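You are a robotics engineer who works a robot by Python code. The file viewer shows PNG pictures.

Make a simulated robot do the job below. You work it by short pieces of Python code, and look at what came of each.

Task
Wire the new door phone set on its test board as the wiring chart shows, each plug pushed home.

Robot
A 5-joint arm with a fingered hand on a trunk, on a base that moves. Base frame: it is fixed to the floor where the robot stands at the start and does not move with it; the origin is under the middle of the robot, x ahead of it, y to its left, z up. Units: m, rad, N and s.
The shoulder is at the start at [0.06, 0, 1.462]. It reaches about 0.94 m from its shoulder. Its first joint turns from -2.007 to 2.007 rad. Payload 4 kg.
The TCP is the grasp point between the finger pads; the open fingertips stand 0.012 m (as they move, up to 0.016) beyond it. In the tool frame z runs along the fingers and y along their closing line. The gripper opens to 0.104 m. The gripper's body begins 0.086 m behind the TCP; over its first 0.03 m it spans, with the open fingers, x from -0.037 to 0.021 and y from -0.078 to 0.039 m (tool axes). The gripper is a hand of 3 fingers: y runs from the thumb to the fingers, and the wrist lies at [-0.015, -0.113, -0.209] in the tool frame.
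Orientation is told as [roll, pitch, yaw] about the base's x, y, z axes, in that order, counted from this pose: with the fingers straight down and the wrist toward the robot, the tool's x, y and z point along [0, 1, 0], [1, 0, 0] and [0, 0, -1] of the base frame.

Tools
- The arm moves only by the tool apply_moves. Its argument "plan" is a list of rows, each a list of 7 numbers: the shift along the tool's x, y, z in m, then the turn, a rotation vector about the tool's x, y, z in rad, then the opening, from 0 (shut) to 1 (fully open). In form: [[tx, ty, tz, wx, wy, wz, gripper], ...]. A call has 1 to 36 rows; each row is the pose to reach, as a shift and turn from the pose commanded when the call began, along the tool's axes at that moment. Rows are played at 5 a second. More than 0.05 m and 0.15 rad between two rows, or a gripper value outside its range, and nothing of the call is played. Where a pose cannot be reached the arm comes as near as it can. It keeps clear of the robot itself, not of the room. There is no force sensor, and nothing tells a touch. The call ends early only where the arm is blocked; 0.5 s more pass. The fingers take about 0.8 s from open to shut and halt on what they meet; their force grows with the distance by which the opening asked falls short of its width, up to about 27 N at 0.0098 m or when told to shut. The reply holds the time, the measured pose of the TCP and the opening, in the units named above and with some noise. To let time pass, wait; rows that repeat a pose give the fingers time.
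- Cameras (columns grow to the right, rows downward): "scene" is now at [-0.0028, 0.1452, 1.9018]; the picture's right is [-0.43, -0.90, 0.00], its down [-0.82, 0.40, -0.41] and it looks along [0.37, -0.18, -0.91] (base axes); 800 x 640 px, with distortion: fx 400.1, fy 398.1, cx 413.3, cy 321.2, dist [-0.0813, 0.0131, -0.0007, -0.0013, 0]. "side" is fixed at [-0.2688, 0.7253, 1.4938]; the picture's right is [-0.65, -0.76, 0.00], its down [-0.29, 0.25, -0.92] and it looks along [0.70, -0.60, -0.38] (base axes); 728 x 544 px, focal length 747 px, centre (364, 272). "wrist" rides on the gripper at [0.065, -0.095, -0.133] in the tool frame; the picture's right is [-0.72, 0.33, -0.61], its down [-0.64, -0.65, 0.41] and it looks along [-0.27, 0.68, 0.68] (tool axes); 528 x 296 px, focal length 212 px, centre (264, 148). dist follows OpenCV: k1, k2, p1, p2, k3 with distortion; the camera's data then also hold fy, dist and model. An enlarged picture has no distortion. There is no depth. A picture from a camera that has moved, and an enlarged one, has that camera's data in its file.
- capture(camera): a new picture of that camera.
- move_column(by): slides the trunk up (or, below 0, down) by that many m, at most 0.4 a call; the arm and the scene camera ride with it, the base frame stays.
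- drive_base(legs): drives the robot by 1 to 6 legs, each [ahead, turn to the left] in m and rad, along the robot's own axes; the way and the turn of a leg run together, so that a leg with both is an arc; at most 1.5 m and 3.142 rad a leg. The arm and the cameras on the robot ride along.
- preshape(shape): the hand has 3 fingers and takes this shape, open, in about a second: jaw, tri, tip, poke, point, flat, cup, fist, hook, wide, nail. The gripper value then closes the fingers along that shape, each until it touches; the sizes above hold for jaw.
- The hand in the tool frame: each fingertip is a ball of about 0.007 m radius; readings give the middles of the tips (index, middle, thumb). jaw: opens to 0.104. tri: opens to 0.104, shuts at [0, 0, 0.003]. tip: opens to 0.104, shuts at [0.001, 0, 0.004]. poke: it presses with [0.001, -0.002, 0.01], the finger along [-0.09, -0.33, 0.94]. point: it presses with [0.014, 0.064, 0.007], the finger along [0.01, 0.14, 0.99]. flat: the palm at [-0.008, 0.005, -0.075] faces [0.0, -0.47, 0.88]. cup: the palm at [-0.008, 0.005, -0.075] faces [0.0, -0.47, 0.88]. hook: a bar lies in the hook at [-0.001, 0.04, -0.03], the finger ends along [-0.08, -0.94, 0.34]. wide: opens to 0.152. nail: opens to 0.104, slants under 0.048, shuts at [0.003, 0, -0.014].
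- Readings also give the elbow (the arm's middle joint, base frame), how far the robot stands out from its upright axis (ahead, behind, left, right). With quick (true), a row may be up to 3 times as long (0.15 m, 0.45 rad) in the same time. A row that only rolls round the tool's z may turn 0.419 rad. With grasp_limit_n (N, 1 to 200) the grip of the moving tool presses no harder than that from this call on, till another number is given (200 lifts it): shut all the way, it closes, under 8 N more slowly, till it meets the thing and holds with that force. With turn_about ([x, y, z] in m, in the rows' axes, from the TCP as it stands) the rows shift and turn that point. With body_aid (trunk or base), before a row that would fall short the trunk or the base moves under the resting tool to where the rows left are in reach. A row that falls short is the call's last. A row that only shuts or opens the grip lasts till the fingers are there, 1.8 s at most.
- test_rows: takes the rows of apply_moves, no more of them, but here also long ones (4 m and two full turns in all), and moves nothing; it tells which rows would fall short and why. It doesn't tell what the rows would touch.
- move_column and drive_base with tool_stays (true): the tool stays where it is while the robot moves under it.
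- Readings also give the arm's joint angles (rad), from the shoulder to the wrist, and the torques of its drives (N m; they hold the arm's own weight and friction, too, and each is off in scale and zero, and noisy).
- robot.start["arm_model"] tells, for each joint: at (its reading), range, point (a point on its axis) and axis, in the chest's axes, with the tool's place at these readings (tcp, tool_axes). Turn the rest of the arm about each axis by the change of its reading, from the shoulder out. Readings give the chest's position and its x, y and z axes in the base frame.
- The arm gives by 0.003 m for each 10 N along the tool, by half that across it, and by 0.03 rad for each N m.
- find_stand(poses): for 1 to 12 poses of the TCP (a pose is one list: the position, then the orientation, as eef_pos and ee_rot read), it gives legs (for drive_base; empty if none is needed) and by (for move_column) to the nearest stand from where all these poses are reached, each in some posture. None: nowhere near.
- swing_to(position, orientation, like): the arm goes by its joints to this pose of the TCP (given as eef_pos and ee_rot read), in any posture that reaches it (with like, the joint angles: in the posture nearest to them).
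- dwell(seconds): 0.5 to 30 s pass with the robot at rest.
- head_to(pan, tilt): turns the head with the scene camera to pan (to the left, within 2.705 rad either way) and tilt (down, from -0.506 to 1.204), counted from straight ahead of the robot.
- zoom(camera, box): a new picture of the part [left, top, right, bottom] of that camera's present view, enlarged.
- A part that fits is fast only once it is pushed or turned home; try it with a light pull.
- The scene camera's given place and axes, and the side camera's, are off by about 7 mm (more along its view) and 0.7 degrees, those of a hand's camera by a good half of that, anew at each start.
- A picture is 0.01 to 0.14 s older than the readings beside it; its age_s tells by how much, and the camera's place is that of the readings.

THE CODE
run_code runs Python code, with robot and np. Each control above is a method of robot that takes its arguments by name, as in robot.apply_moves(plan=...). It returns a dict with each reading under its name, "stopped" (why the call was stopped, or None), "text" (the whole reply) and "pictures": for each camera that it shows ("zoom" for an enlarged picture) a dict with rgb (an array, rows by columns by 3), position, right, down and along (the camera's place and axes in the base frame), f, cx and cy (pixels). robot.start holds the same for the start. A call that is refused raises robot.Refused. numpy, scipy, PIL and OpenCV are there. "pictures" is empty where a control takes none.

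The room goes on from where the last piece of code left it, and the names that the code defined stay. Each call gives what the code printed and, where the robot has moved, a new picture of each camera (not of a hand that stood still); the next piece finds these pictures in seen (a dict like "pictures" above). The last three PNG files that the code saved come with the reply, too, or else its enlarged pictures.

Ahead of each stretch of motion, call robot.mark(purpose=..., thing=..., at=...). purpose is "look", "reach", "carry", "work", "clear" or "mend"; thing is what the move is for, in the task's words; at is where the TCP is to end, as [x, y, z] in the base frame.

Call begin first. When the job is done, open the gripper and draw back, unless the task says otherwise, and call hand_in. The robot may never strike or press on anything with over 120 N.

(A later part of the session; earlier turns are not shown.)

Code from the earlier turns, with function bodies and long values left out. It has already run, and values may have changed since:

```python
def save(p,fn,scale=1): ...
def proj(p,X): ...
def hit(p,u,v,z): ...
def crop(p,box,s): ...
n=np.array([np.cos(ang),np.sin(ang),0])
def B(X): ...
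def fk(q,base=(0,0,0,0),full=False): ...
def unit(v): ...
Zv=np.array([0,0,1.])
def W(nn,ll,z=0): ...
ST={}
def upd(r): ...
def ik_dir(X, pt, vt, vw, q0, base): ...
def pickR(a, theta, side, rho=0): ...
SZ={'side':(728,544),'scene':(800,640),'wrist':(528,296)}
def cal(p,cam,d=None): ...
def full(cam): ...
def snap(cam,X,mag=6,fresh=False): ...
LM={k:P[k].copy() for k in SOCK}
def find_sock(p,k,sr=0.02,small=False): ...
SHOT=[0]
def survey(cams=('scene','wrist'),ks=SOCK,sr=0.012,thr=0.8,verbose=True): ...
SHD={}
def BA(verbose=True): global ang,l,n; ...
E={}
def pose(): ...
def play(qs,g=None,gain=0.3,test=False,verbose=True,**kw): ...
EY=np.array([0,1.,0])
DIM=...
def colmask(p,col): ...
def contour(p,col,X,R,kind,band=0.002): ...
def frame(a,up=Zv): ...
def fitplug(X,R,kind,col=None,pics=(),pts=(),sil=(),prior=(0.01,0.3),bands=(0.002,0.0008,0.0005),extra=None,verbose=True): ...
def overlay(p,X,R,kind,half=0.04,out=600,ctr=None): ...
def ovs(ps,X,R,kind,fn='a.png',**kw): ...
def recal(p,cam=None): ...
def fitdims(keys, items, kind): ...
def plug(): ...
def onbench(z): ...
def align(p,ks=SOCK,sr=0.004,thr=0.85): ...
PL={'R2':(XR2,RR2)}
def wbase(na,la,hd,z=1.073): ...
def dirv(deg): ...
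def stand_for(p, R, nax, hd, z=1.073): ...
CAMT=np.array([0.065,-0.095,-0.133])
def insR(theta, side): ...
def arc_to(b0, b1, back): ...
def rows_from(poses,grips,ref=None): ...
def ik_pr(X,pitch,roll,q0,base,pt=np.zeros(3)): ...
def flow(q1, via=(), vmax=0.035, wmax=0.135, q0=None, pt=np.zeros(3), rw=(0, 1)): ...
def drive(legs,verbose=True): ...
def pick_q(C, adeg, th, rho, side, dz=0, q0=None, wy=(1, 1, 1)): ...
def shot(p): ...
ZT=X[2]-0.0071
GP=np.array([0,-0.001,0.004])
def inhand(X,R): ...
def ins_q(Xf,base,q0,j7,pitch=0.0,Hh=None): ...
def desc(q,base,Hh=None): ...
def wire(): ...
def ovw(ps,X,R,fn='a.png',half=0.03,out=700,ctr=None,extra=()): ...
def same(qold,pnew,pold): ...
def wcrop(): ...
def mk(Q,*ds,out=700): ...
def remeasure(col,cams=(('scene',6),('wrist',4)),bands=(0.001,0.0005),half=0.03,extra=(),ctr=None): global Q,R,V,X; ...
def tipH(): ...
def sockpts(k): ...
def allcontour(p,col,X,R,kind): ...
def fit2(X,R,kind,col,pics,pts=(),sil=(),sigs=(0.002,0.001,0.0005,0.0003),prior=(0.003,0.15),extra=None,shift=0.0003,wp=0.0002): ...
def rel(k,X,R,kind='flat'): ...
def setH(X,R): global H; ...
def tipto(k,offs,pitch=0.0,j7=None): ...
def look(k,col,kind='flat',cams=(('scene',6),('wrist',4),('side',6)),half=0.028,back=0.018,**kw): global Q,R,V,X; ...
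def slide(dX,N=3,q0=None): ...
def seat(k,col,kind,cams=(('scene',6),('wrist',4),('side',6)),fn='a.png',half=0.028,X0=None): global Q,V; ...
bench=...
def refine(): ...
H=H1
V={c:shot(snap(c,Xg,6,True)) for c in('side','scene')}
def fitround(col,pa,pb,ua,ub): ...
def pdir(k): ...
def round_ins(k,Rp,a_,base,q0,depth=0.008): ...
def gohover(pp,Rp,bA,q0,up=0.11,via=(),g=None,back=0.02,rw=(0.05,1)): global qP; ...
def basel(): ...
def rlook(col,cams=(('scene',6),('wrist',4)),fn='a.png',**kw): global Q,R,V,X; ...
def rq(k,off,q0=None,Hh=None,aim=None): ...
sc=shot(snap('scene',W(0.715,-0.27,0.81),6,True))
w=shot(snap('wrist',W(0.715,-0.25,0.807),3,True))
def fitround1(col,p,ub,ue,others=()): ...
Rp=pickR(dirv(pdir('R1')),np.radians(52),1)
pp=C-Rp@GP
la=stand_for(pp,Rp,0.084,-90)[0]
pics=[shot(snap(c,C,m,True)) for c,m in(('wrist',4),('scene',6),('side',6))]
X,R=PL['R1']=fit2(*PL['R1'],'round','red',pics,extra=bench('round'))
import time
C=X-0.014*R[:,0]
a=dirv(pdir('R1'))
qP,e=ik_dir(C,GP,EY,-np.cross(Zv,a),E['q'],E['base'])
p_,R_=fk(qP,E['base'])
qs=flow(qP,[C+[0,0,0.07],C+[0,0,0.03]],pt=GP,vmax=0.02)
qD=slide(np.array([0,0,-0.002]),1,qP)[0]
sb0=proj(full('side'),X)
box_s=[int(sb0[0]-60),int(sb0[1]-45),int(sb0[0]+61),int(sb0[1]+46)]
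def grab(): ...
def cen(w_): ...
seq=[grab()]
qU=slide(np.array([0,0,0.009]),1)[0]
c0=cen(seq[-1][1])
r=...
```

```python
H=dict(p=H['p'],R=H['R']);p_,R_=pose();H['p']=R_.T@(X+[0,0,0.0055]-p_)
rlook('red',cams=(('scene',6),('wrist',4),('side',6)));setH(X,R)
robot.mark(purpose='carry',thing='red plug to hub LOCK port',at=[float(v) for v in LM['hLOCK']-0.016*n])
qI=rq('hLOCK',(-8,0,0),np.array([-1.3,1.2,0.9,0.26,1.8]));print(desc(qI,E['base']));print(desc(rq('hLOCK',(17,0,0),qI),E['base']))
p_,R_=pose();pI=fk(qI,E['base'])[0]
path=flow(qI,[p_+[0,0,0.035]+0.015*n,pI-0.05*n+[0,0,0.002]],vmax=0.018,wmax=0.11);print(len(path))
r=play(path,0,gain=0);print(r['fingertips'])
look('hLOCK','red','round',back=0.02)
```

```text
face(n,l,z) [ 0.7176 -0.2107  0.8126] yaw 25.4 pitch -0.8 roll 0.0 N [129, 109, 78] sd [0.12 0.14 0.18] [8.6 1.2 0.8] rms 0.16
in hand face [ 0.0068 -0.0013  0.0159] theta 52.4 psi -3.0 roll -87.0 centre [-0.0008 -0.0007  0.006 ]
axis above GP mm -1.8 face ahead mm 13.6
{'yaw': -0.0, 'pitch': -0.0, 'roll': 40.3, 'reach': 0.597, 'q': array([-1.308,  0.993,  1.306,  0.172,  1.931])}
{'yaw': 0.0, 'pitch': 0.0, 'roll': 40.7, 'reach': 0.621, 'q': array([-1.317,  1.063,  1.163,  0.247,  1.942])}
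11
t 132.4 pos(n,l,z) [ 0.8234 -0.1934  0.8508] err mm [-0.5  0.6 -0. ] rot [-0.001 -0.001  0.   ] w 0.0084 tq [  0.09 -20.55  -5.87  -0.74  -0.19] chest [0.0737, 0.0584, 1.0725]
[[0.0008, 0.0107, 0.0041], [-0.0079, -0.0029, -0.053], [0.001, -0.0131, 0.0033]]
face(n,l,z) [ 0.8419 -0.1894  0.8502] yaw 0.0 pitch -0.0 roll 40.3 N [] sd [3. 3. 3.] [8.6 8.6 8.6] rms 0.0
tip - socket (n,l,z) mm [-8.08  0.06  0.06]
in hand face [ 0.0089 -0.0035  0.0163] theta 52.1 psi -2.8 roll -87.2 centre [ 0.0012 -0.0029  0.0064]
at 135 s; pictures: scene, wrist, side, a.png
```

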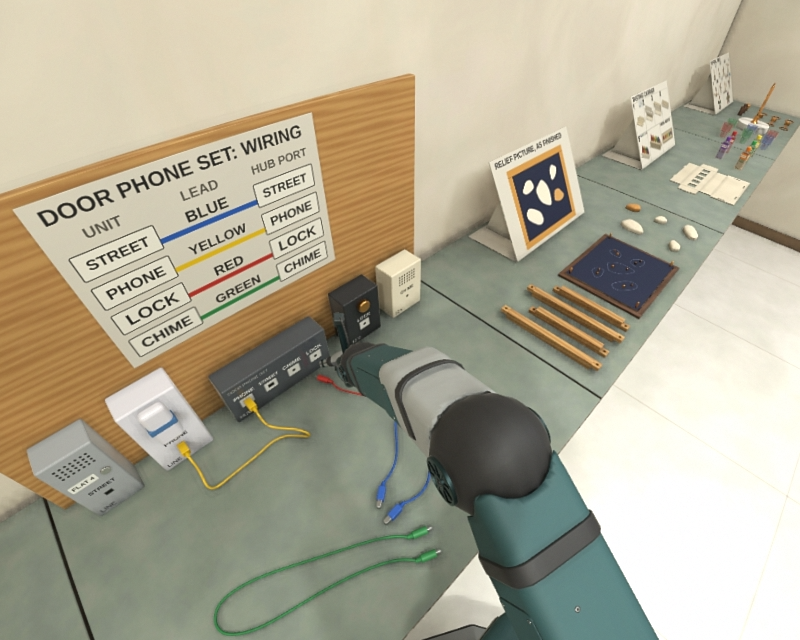

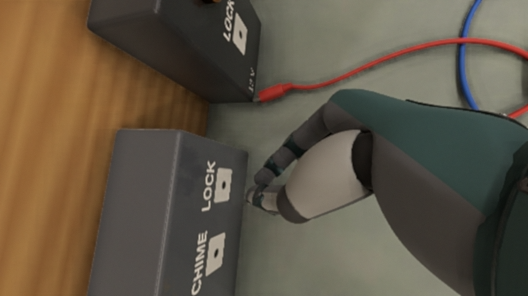

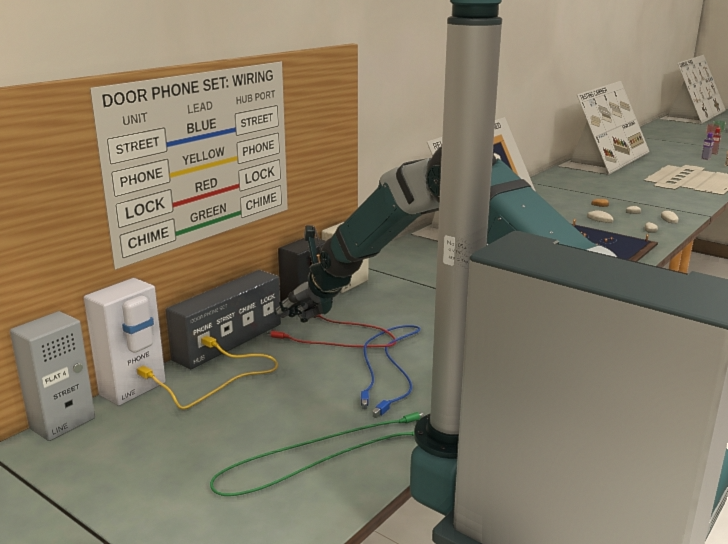

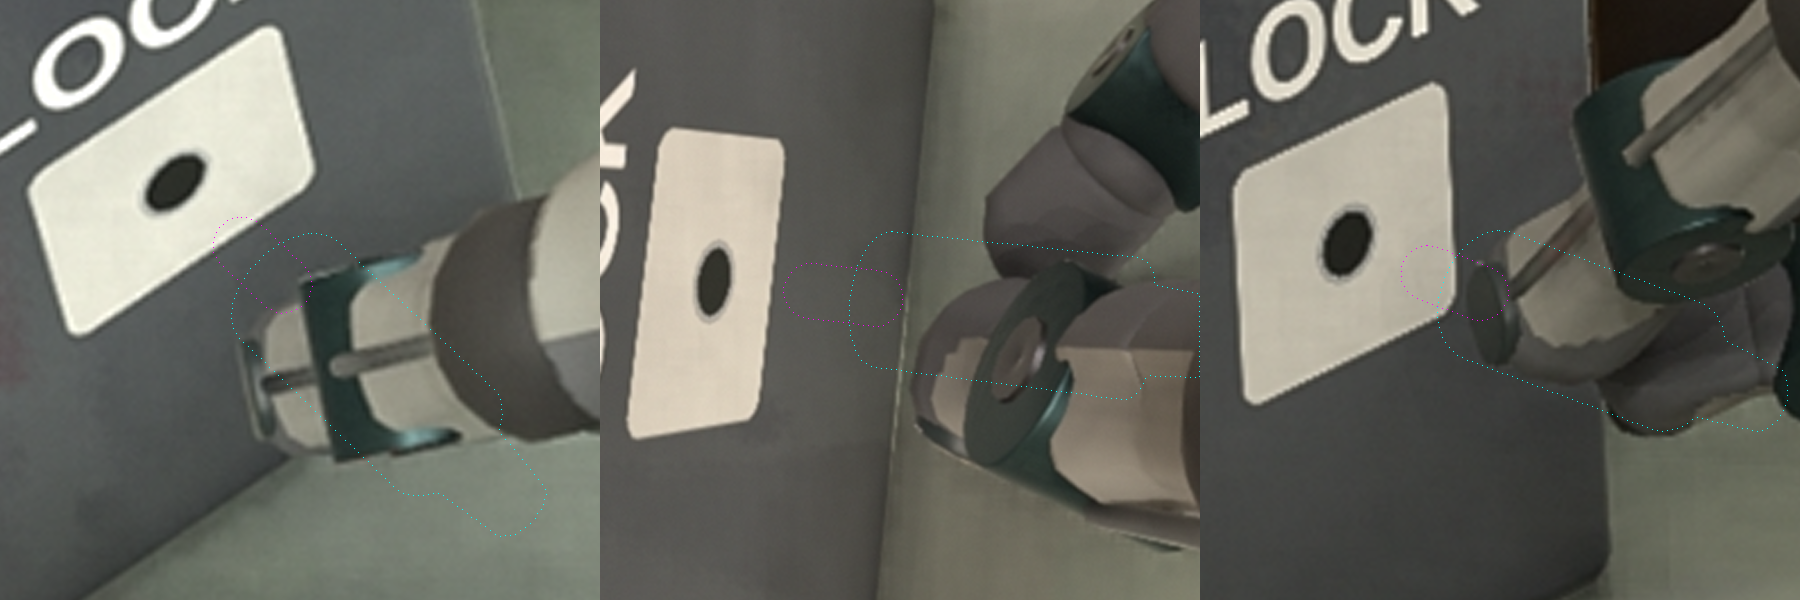

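```python
pp_=ST['r']['pictures'];print(pp_.keys(),ST['r']['t'])
X,R=plug()
ps=[cal(pp_[c],c,SHD.get((c,SHOT[0]))) for c in('wrist','side')]
ovs(ps,X,R,'round',half=0.05,out=700)
save(np.hstack([crop(pp_['side'],(230,270,450,440),3),crop(full('side'),(230,270,450,440),3)]),'b.png')
```

```text
dict_keys([]) 132.4
Traceback (most recent call last):
  File "code70", line 4, in <module>
    ps=[cal(pp_[c],c,SHD.get((c,SHOT[0]))) for c in('wrist','side')]
            ~~~^^^
KeyError: 'wrist'
at 135 s; pictures: none, as the robot has not moved
```

```python
s1=shot(cal(robot.zoom(camera='side',box=[240,280,460,444])['pictures']['zoom'],'side'));save(s1,'a.png',1.5)
sc=shot(snap('scene',W(0.80,-0.18,0.807),6,True));save(sc,'b.png')
w=shot(snap('wrist',W(0.83,-0.29,0.807),3,True));save(w,'c.png',2)
```

```text
at 135 s; pictures: a.png, b.png, c.png
```

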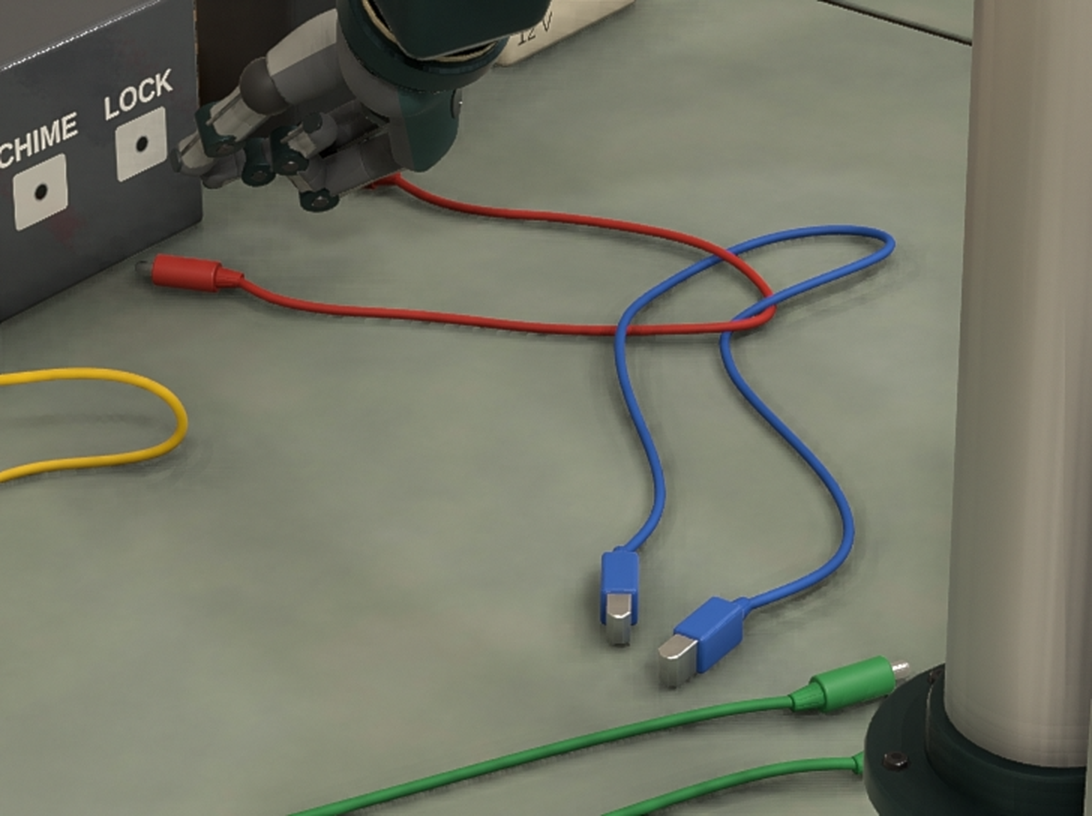

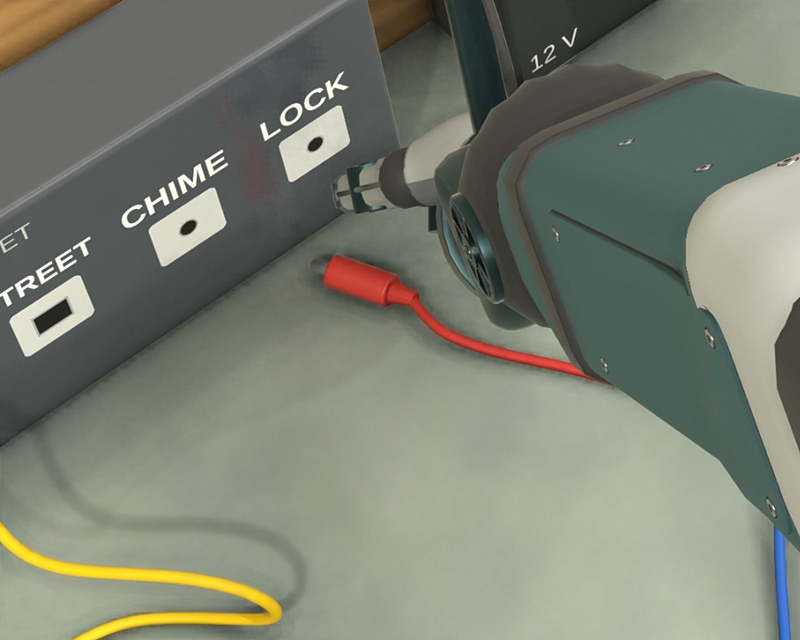

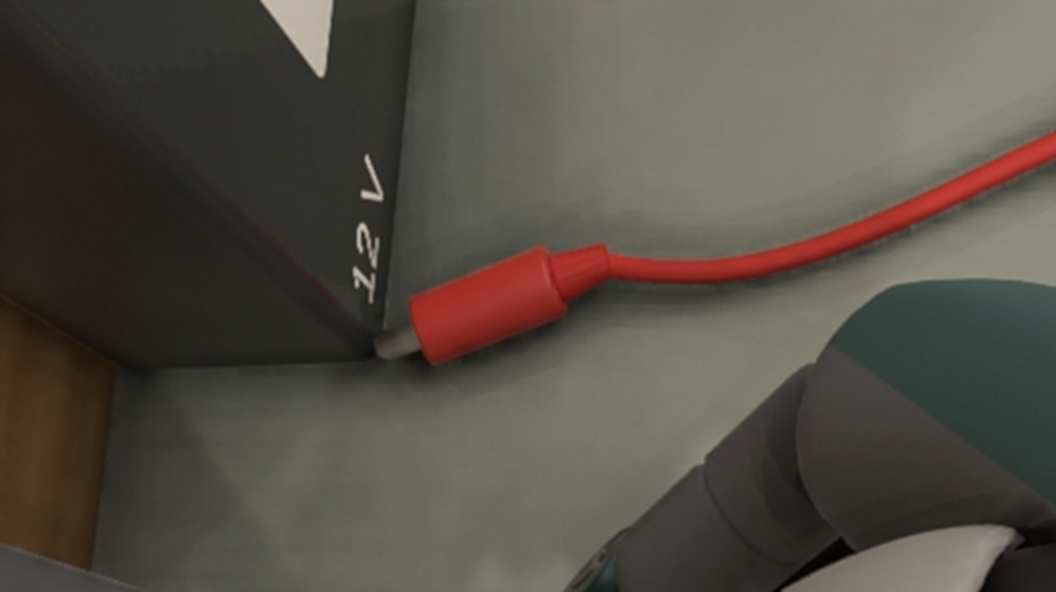

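```python
PL['R2']=fitround1('red',w,(389/2,346/2),(606/2,263/2))
PL['R1']=fitround1('red',sc,(319,264),(417,298),[s1])
for k in('R1','R2'):
    X,R=PL[k];C=X-0.015*R[:,0];a=dirv(pdir(k))
    q,e=ik_dir(C,GP,EY,-np.cross(Zv,a),np.array([-1.2,1.1,1.3,-0.3,1.2]),E['base']);p_,R_=fk(q,E['base']);print(k,e,'theta',np.degrees(np.arctan2(R_[:,2]@a,-R_[2,2])))
X,R=PL['R2'];ovs([w],X,R,'round',half=0.04,out=500)
for psi in(0,3,6):
    a=dirv(pdir('R2')-psi);C=X-0.0155*R[:,0]
    q,e=ik_dir(C,GP,EY,-np.cross(Zv,a),np.array([-1.2,1.1,1.3,-0.3,1.2]),E['base']);p_,R_=fk(q,E['base'])
    print(psi,'theta',np.degrees(np.arctan2(R_[:,2]@a,-R_[2,2])),'index',B(p_+R_@[0,0.018,0.004]),'cam',B(p_+R_@CAMT),round_ins('uLOCK',R_,a,E['base'],E['q']))
```

```text
face(n,l,z) [ 0.8503 -0.2843  0.8078] yaw 18.7 pitch -0.7 roll -0.0 N [139] sd [0.23 0.19 0.45] [8.6 1.1 0.6] rms 0.31
face(n,l,z) [ 0.8373 -0.1726  0.8073] yaw 24.0 pitch 0.5 roll -0.0 N [191, 244] sd [0.12 0.1  0.13] [8.6 0.4 0.4] rms 0.22
R1 9.714403255465502e-13 theta 66.98026642764657
R2 2.618964784665234e-12 theta 58.642939283638775
0 theta 58.564391248425316 index [ 0.842 -0.307  0.808] cam [ 0.727 -0.227  0.935] (np.float64(0.0), 0.643, array([-1.15,  1.18,  1.01,  0.1 ,  1.75]), 'cam', array([ 0.77 , -0.313,  1.007]), 'ytool_z', np.float64(-0.5))
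3 theta 71.92734047562256 index [ 0.841 -0.308  0.808] cam [ 0.704 -0.229  0.912] (np.float64(0.0), 0.628, array([-1.16,  1.18,  1.12, -0.14,  1.97]), 'cam', array([ 0.743, -0.316,  0.99 ]), 'ytool_z', np.float64(-0.59))
6 theta 88.68819970854959 index [ 0.84  -0.308  0.808] cam [ 0.681 -0.232  0.876] (np.float64(0.0), 0.62, array([-1.17,  1.21,  1.17, -0.33,  2.35]), 'cam', array([ 0.715, -0.327,  0.963]), 'ytool_z', np.float64(-0.78))
at 135 s; pictures: a.png
```

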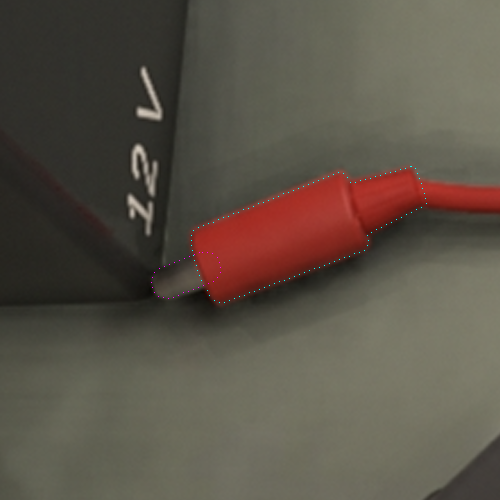

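```python
def roundpick(key,col,dpsi,via,side=1,back=0.0155,q0=None,lift=None,g=0.2):
    global X,R,H
    X,R=PL[key];C=X-back*R[:,0];C[2]=ZT+0.0058;a=dirv(pdir(key)+dpsi)
    qP,e=ik_dir(C,GP,EY,-side*np.cross(Zv,a),np.array([-1.2,1.1,1.3,-0.3,1.2*side]) if q0 is None else q0,E['base']);p_,R_=fk(qP,E['base']);print(e,'theta',np.degrees(np.arctan2(R_[:,2]@a,-R_[2,2])))
    assert e<1e-4
    qs=flow(qP,via(C),pt=GP,vmax=0.02)
    qD=slide(np.array([0,0,-0.002]),1,qP)[0]
    lift=np.array([0,0,0.009]) if lift is None else lift
    qU=slide(np.array([0,0,0.006]),1,qD)+slide(lift,1,qD)
    r=play(qs+[qP]*3+[qD]*2+qU,[g]*(len(qs)+1)+[0]*6,grasp_limit_n=4,gain=0);print(r['fingertips'])
    setH(X+lift-[0,0,0.0035],R)
p_,R_=pose()
robot.mark(purpose='mend',thing='red lead plug',at=[float(v) for v in PL['R2'][0]-0.0155*PL['R2'][1][:,0]])
roundpick('R2','red',1.5,lambda C:[p_-0.035*n+[0,0,0.01],C-0.03*n+[0,0,0.05],C+[0,0,0.03]-0.005*n],lift=np.array([0,0,0.010])-0.005*n)
rlook('red',cams=(('scene',6),('wrist',4),('side',6)))
```

```text
4.007847497446289e-10 theta 54.049641468752625
t 139.2 pos(n,l,z) [ 0.8273 -0.2886  0.8177] err mm [-0.6  2.7  0.6] rot [-0.001  0.001  0.002] w 0.0058 tq [  0.16 -20.94  -5.72  -0.79  -0.1 ] chest [0.0737, 0.0583, 1.0724]
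[[0.0008, 0.0107, 0.0041], [-0.0082, -0.0043, -0.0528], [0.0001, -0.0119, 0.0028]]
face(n,l,z) [ 0.845  -0.2809  0.8134] yaw 23.5 pitch 0.4 roll 0.0 N [135, 107, 78] sd [0.14 0.12 0.17] [8.6 0.8 0.8] rms 0.19
in hand face [ 0.0079 -0.0012  0.0182] theta 53.5 psi -3.3 roll -86.7 centre [ 0.0005 -0.0005  0.0081]
axis above GP mm -2.1 face ahead mm 16.1
at 139 s; pictures: scene, wrist, side, a.png
```

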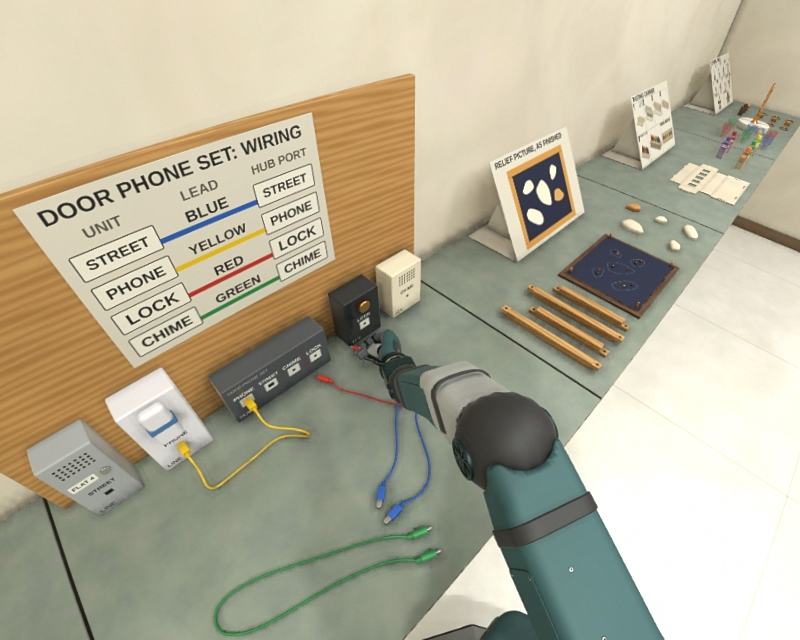

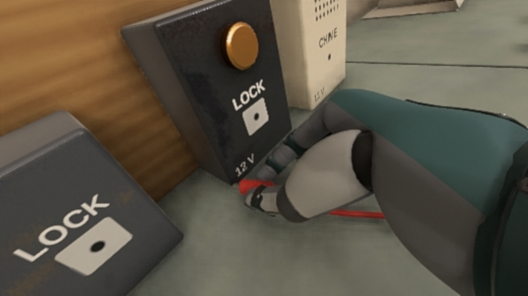

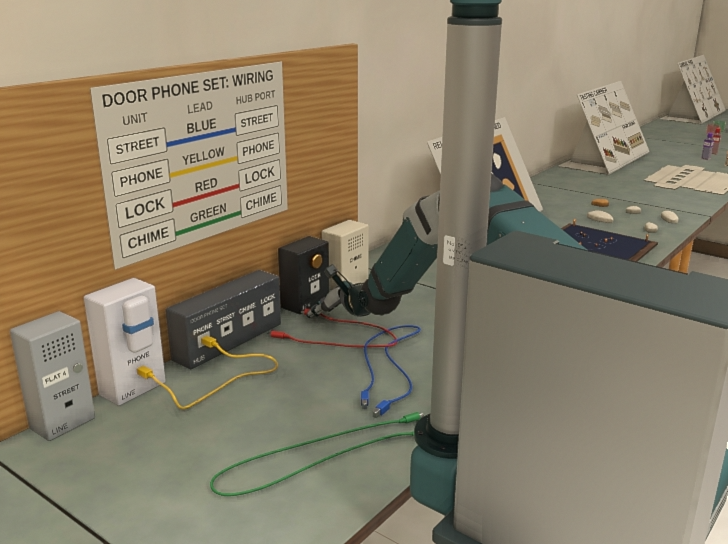

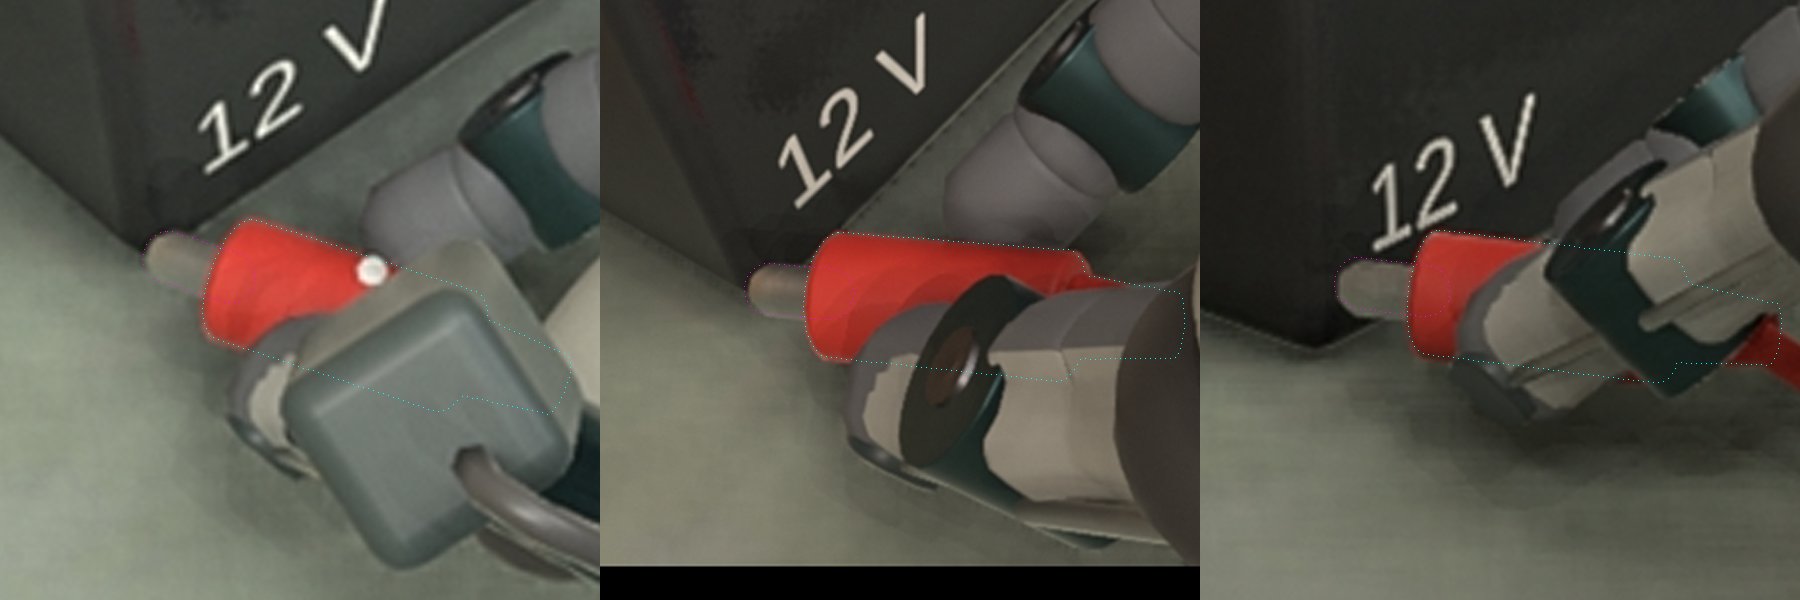

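```python
setH(X,R)
def aligned(p,k):
    uv,sc_,Xs=find_sock(p,k,0.004,small=True)
    if sc_<0.7: return p,None
    q=dict(p);q['position']=p['position']-(Xs-LM[k]);return q,(Xs-LM[k])
def boxfor(cam,X,mag,pf=None):
    pf=pf or full(cam);u,v=proj(pf,X);w,h=SZ[cam];bw,bh=w/mag,h/mag
    u0=np.clip(u-bw/2,0,w-bw);v0=np.clip(v-bh/2,0,h-bh);return [int(u0),int(v0),int(u0+bw+.5),int(v0+bh+.5)]
def quickin(k,col,via,cams=('wrist','side'),so=-4.5,vmax=0.03,wmax=0.145,q0=None):
    global X,R,V
    qI=rq(k,(so,0,0),np.array([-1.2,1.2,0.9,0.26,1.8]) if q0 is None else q0);print(desc(qI,E['base']),desc(rq(k,(17,0,0),qI),E['base'])['reach'])
    p_,R_=pose();pI=fk(qI,E['base'])[0]
    path=flow(qI,via(p_,pI),vmax=vmax,wmax=wmax)
    tips_=[(lambda p,R:(p+R@(H['p']+DIM['pin']*H['R'][:,0]))@n-LM[k]@n)(*fk(q,E['base'])) for q in path];print(len(path),np.round(tips_,4))
    assert max(tips_)<-0.003
    bx={'wrist':[180,145,312,219],'side':boxfor('side',LM[k]-0.015*n,6),'scene':boxfor('scene',LM[k]-0.015*n,6)}
    r=play(path,0,gain=0,verbose=False);t0=time.time()
    V={};ts=[r['t']]
    for c in cams:
        z=robot.zoom(camera=c,box=bx[c]);V[c]=cal(z['pictures']['zoom'],c);ts.append(z.get('t'))
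    off={}
    for c in cams: V[c],off[c]=aligned(V[c],k)
    Xp,Rp=plug()
    X,R=fit2(Xp,Rp,'round',col,list(V.values()),sigs=(0.002,0.0008,0.0004),prior=(0.003,0.08))
    v=rel(k,X,R,'round');nred=min((colmask(p,col)>1).sum() for p in V.values())
    ok=nred>300 and np.hypot(v[1],v[2])<5 and R[:,0]@n>np.cos(np.radians(14))
    if ok:
        setH(X,R);aim=unit(n+R[:,0])
        qs=[];q=E['q']
        for d in(-2.5,0.5,3.5,5.5): q=rq(k,(d,0,0),q,aim=aim);qs.append(q)
        wall=time.time()-t0
        r=play(qs,0,gain=0);print('wall',wall,ts)
    print('ok',ok,off,nred)
    ovs(list(V.values()),X,R,'round','b.png',half=0.028,out=600,ctr=LM[k]-0.016*n)
    return ok
robot.mark(purpose='work',thing='red plug into LOCK unit',at=[float(v) for v in LM['uLOCK']-0.018*n])
ok=quickin('uLOCK','red',lambda p0,p1:[(p0+p1)/2-0.006*n+[0,0,0.012]])
H0=H;H=dict(p=H0['p']-0.0015*H0['R'][:,0],R=H0['R'])
look('uLOCK','red','round',back=0.014);H=H0
```

```text
{'yaw': -0.0, 'pitch': -0.0, 'roll': 32.3, 'reach': 0.637, 'q': array([-1.134,  1.124,  1.058,  0.225,  1.733])} 0.657
7 [-0.0064 -0.0075 -0.0079 -0.0076 -0.0067 -0.0052 -0.0045]
face(n,l,z) [ 0.8463 -0.332   0.8464] yaw -0.5 pitch -2.0 roll 32.3 N [132, 81] sd [0.1  0.09 0.17] [4.6 0.4 0.5] rms 0.51
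tip - socket (n,l,z) mm [-3.66 -1.42 -3.91]
t 142.4 pos(n,l,z) [ 0.8337 -0.3318  0.8543] err mm [-1.   2.  -0.9] rot [-0.002  0.003  0.001] w 0.003 tq [ -0.8  -22.31  -7.6   -1.14  -0.05] chest [0.0734, 0.0583, 1.0725]
wall 2.2679569721221924 [141.1, None, None]
ok True {'wrist': array([ 0.    , -0.0002,  0.0003]), 'side': array([-0.    ,  0.0002,  0.    ])} 6927
face(n,l,z) [ 0.8526 -0.3303  0.8499] yaw -1.1 pitch 0.5 roll 32.0 N [55, 77, 75] sd [0.11 0.11 0.18] [8.6 0.4 0.6] rms 0.5
tip - socket (n,l,z) mm [2.47 0.27 0.09]
in hand face [0.0075 0.0001 0.018 ] theta 53.1 psi -2.1 roll -87.8 centre [-0.      0.0006  0.008 ]
at 142 s; pictures: scene, wrist, side, b.png, a.png
```

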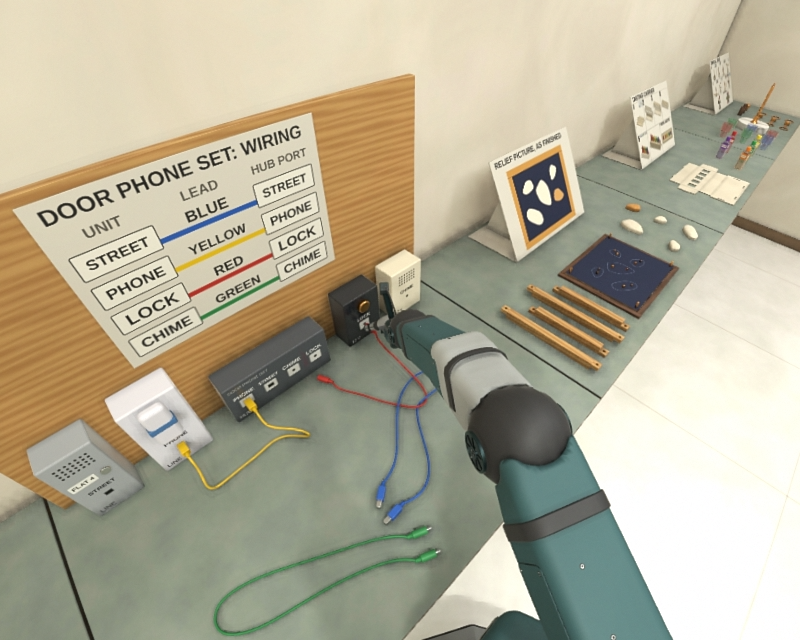

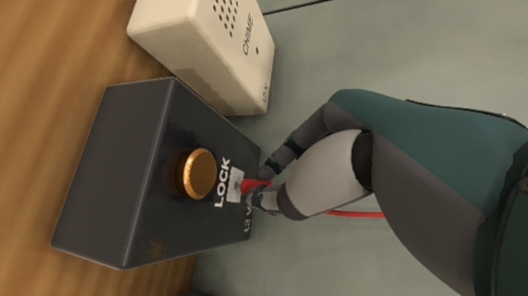

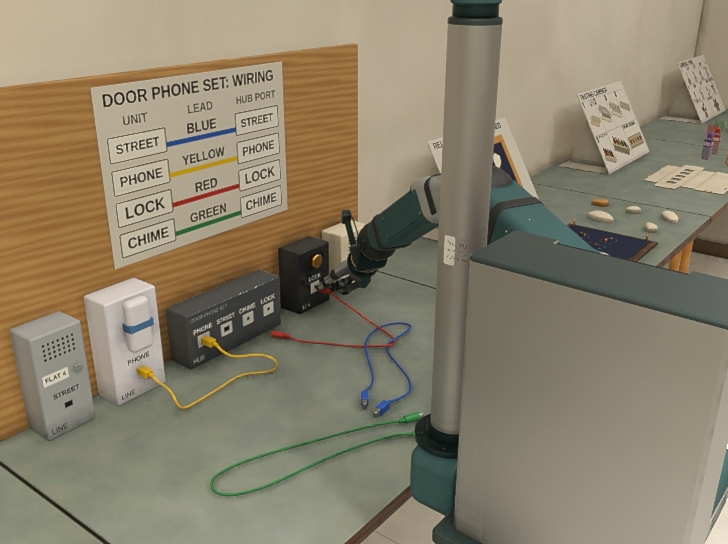

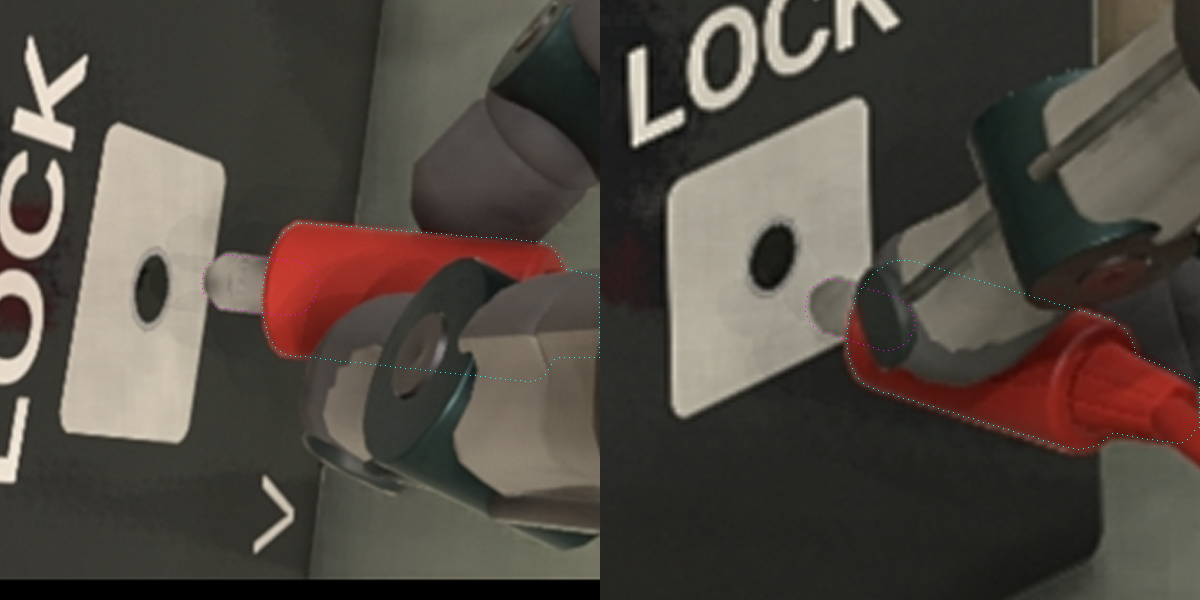

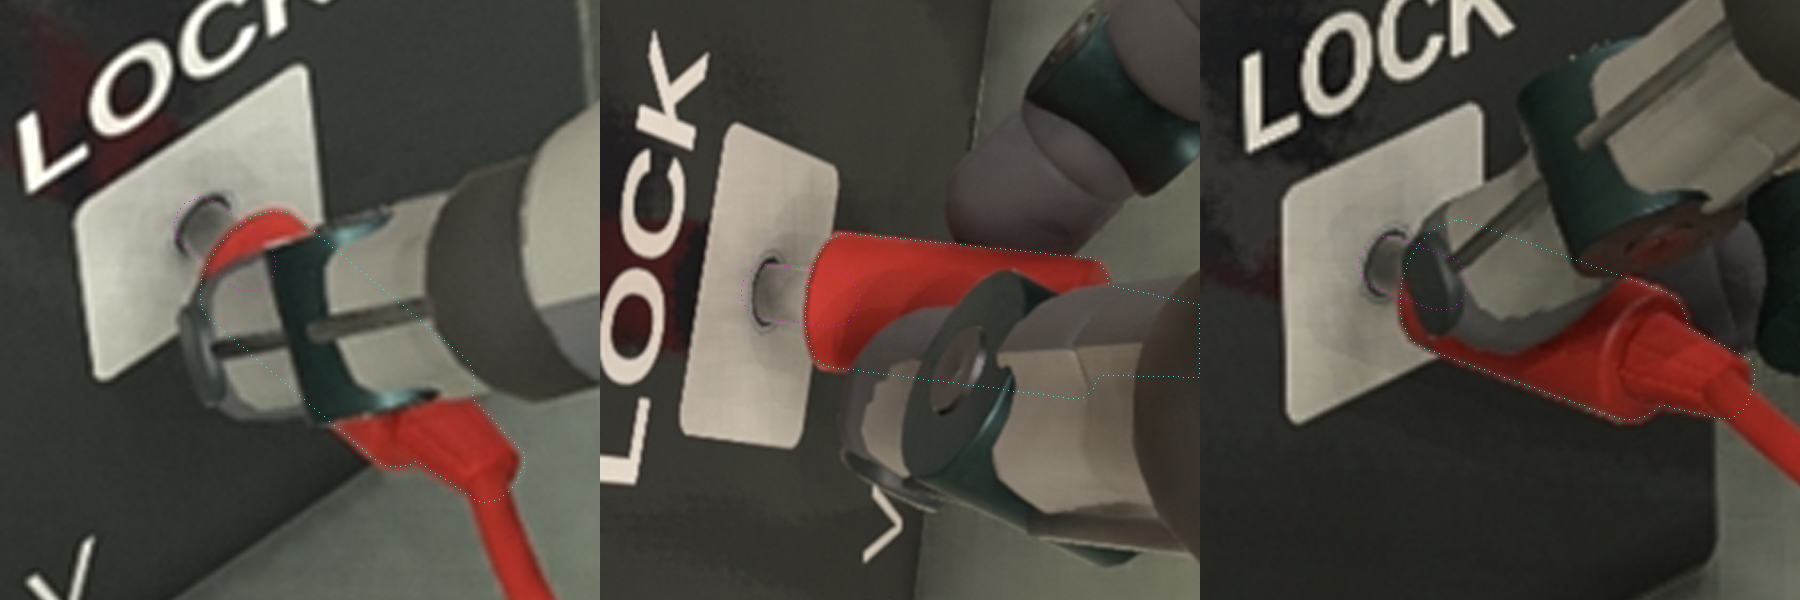

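```python
qs=[];q=E['q']
for d,lt in((8,0),(11.5,-0.2),(15,-0.4),(17.5,-0.6)): q=rq('uLOCK',(d,lt,0),q);qs.append(q)
r=play(qs,0,gain=0,grasp_limit_n=16);print(r['fingertips'])
H=dict(p=H0['p']-0.008*H0['R'][:,0],R=H0['R'])
look('uLOCK','red','round',back=0.012);H=H0
```

```text
t 143.5 pos(n,l,z) [ 0.8428 -0.3334  0.8548] err mm [-3.9  1.1  0.2] rot [ 0.     0.007 -0.002] w 0.0055 tq [ -3.58 -24.01  -8.74  -2.04   0.  ] chest [0.0722, 0.0586, 1.0722]
[[0.0002, 0.0097, 0.0036], [-0.0086, -0.0032, -0.0576], [-0.0002, -0.0099, 0.002]]
face(n,l,z) [ 0.8599 -0.3308  0.8502] yaw 2.2 pitch 1.1 roll 31.6 N [58, 65, 83] sd [0.12 0.13 0.18] [8.6 0.3 0.6] rms 0.56
tip - socket (n,l,z) mm [9.73 0.35 0.39]
in hand face [ 0.0054 -0.0005  0.017 ] theta 55.0 psi -4.8 roll -85.2 centre [-0.0017  0.0005  0.0068]
at 144 s; pictures: scene, wrist, side, a.png
```

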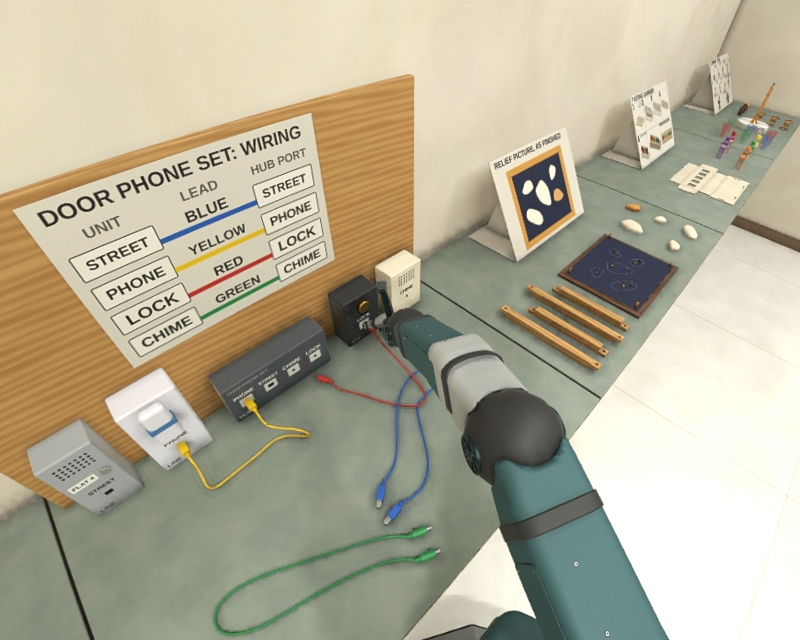

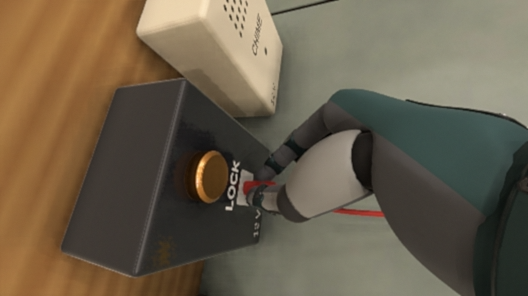

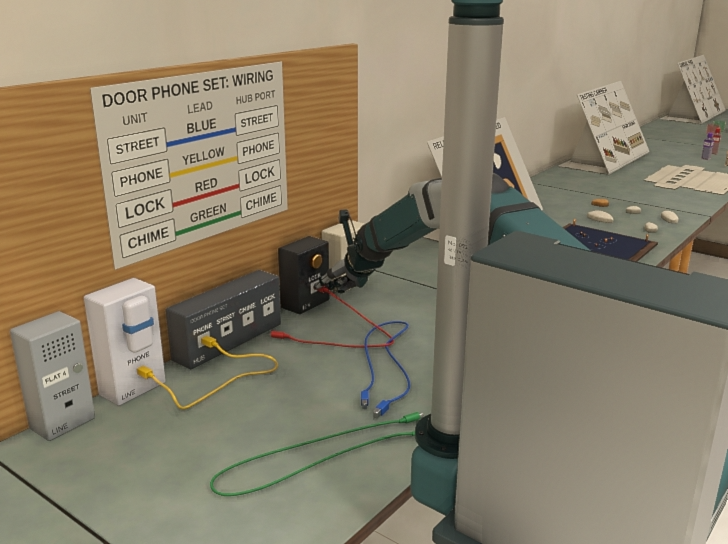

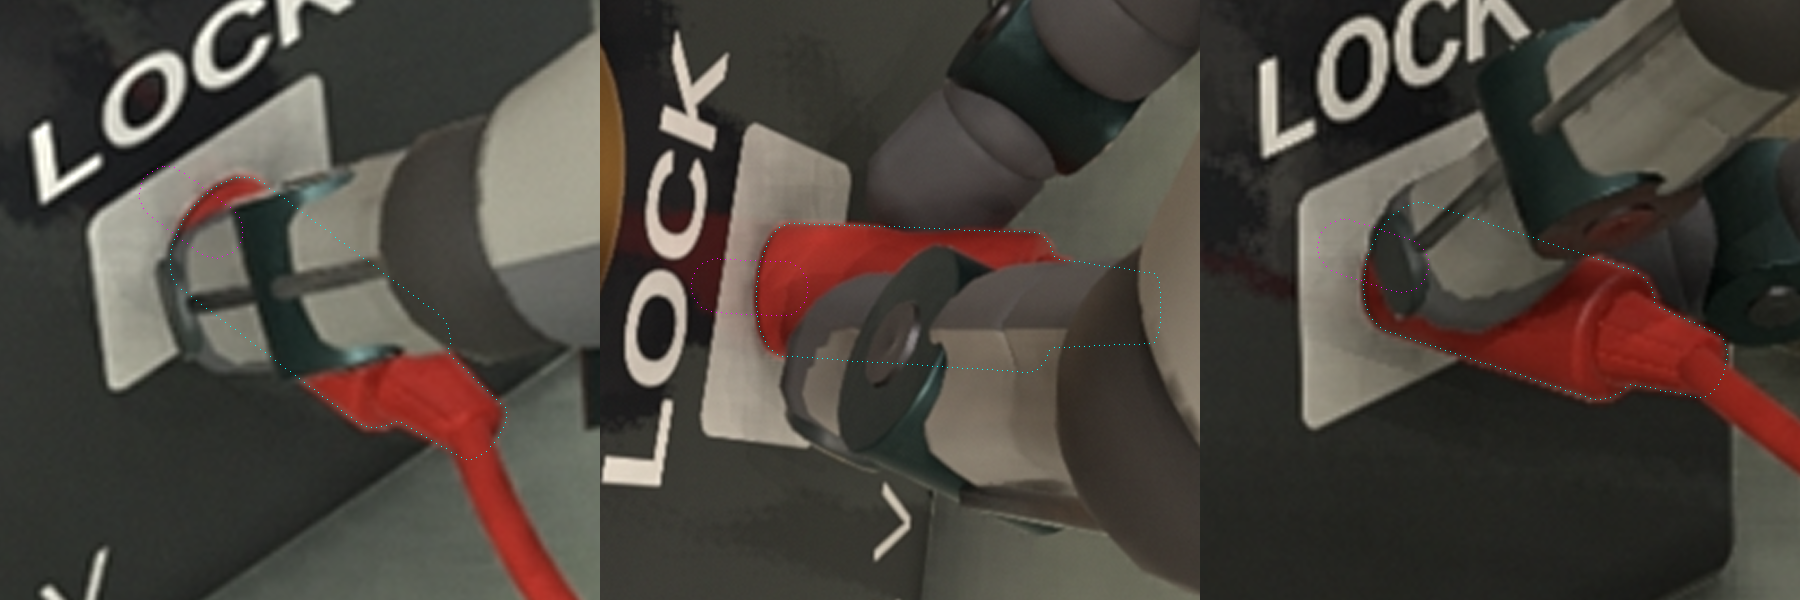

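```python
robot.mark(purpose='work',thing='red plug in the LOCK unit: light pull',at=[float(x) for x in fk(rq('uLOCK',(10,-0.6,0)),E['base'])[0]])
qs=[rq('uLOCK',(d,-0.6,0)) for d in (15,12.5,10.5,9.5)]
r=play(qs,0,gain=0)
v=look('uLOCK','red','round')
```

```text
t 144.8 pos(n,l,z) [ 0.8407 -0.3318  0.8536] err mm [ 1.9  2.7 -1.1] rot [-0.001 -0.004  0.001] w 0.0054 tq [  1.26 -21.64  -5.48  -0.21  -0.19] chest [0.073, 0.0584, 1.0726]
face(n,l,z) [ 0.8598 -0.3304  0.8502] yaw -2.1 pitch 0.5 roll 31.4 N [61, 78, 89] sd [0.11 0.11 0.18] [8.6 0.3 0.5] rms 0.58
tip - socket (n,l,z) mm [9.6  0.11 0.41]
in hand face [ 0.0079 -0.0001  0.0177] theta 53.7 psi -0.3 roll -89.7 centre [0.0005 0.     0.0077]
at 145 s; pictures: scene, wrist, side, a.png
```

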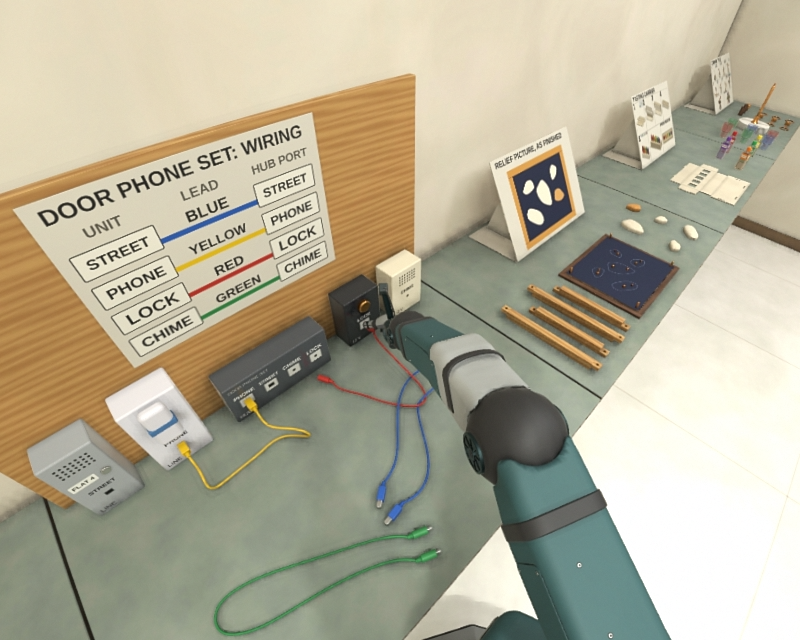

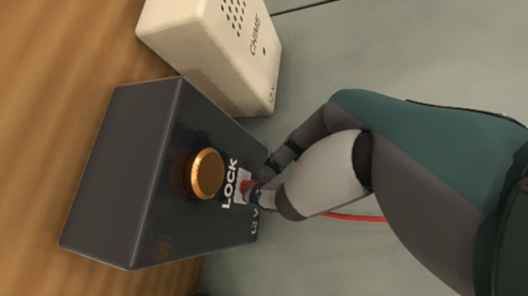

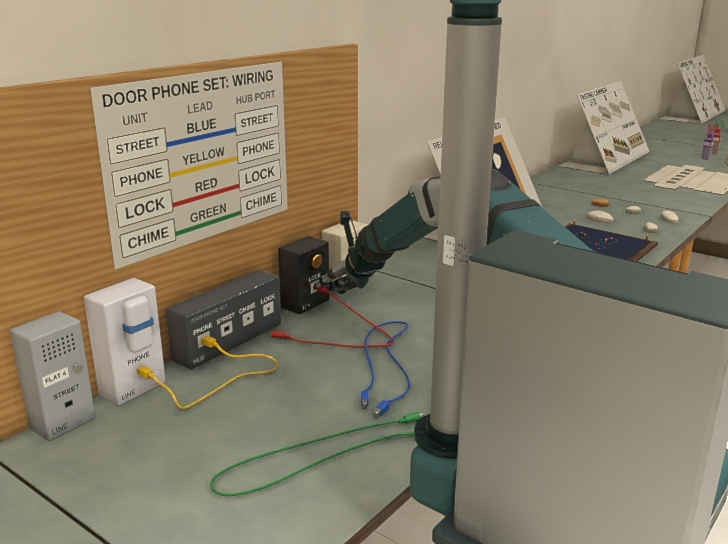

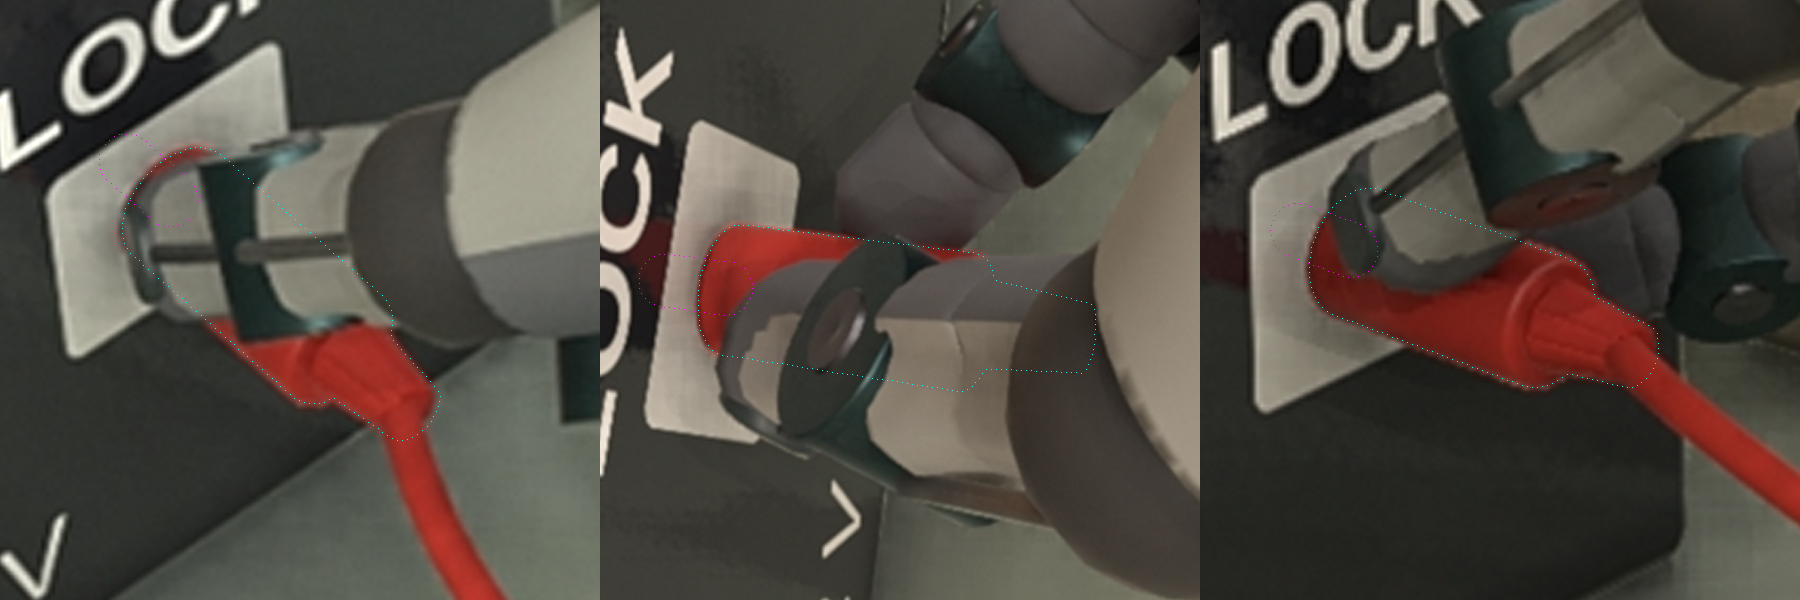

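```python
X,R=PL['R1']
V={c:snap(c,X-0.012*R[:,0],m,True) for c,m in (('scene',6),('side',6))};V={c:shot(p) for c,p in V.items() if p is not None}
X,R=fit2(X,R,'round','red',list(V.values()),extra=bench('round'))
Q=ovs(list(V.values()),X,R,'round','a.png',half=0.04,out=700)
PL['R1']=(X,R)
print(B(X),pdir('R1'))
```

```text
face(n,l,z) [ 0.8371 -0.1731  0.8068] yaw 24.9 pitch 0.5 roll -0.0 N [189, 149] sd [0.12 0.11 0.15] [8.6 0.5 0.5] rms 0.2
[ 0.837 -0.173  0.807] 24.852016991003474
at 145 s; pictures: a.png
```

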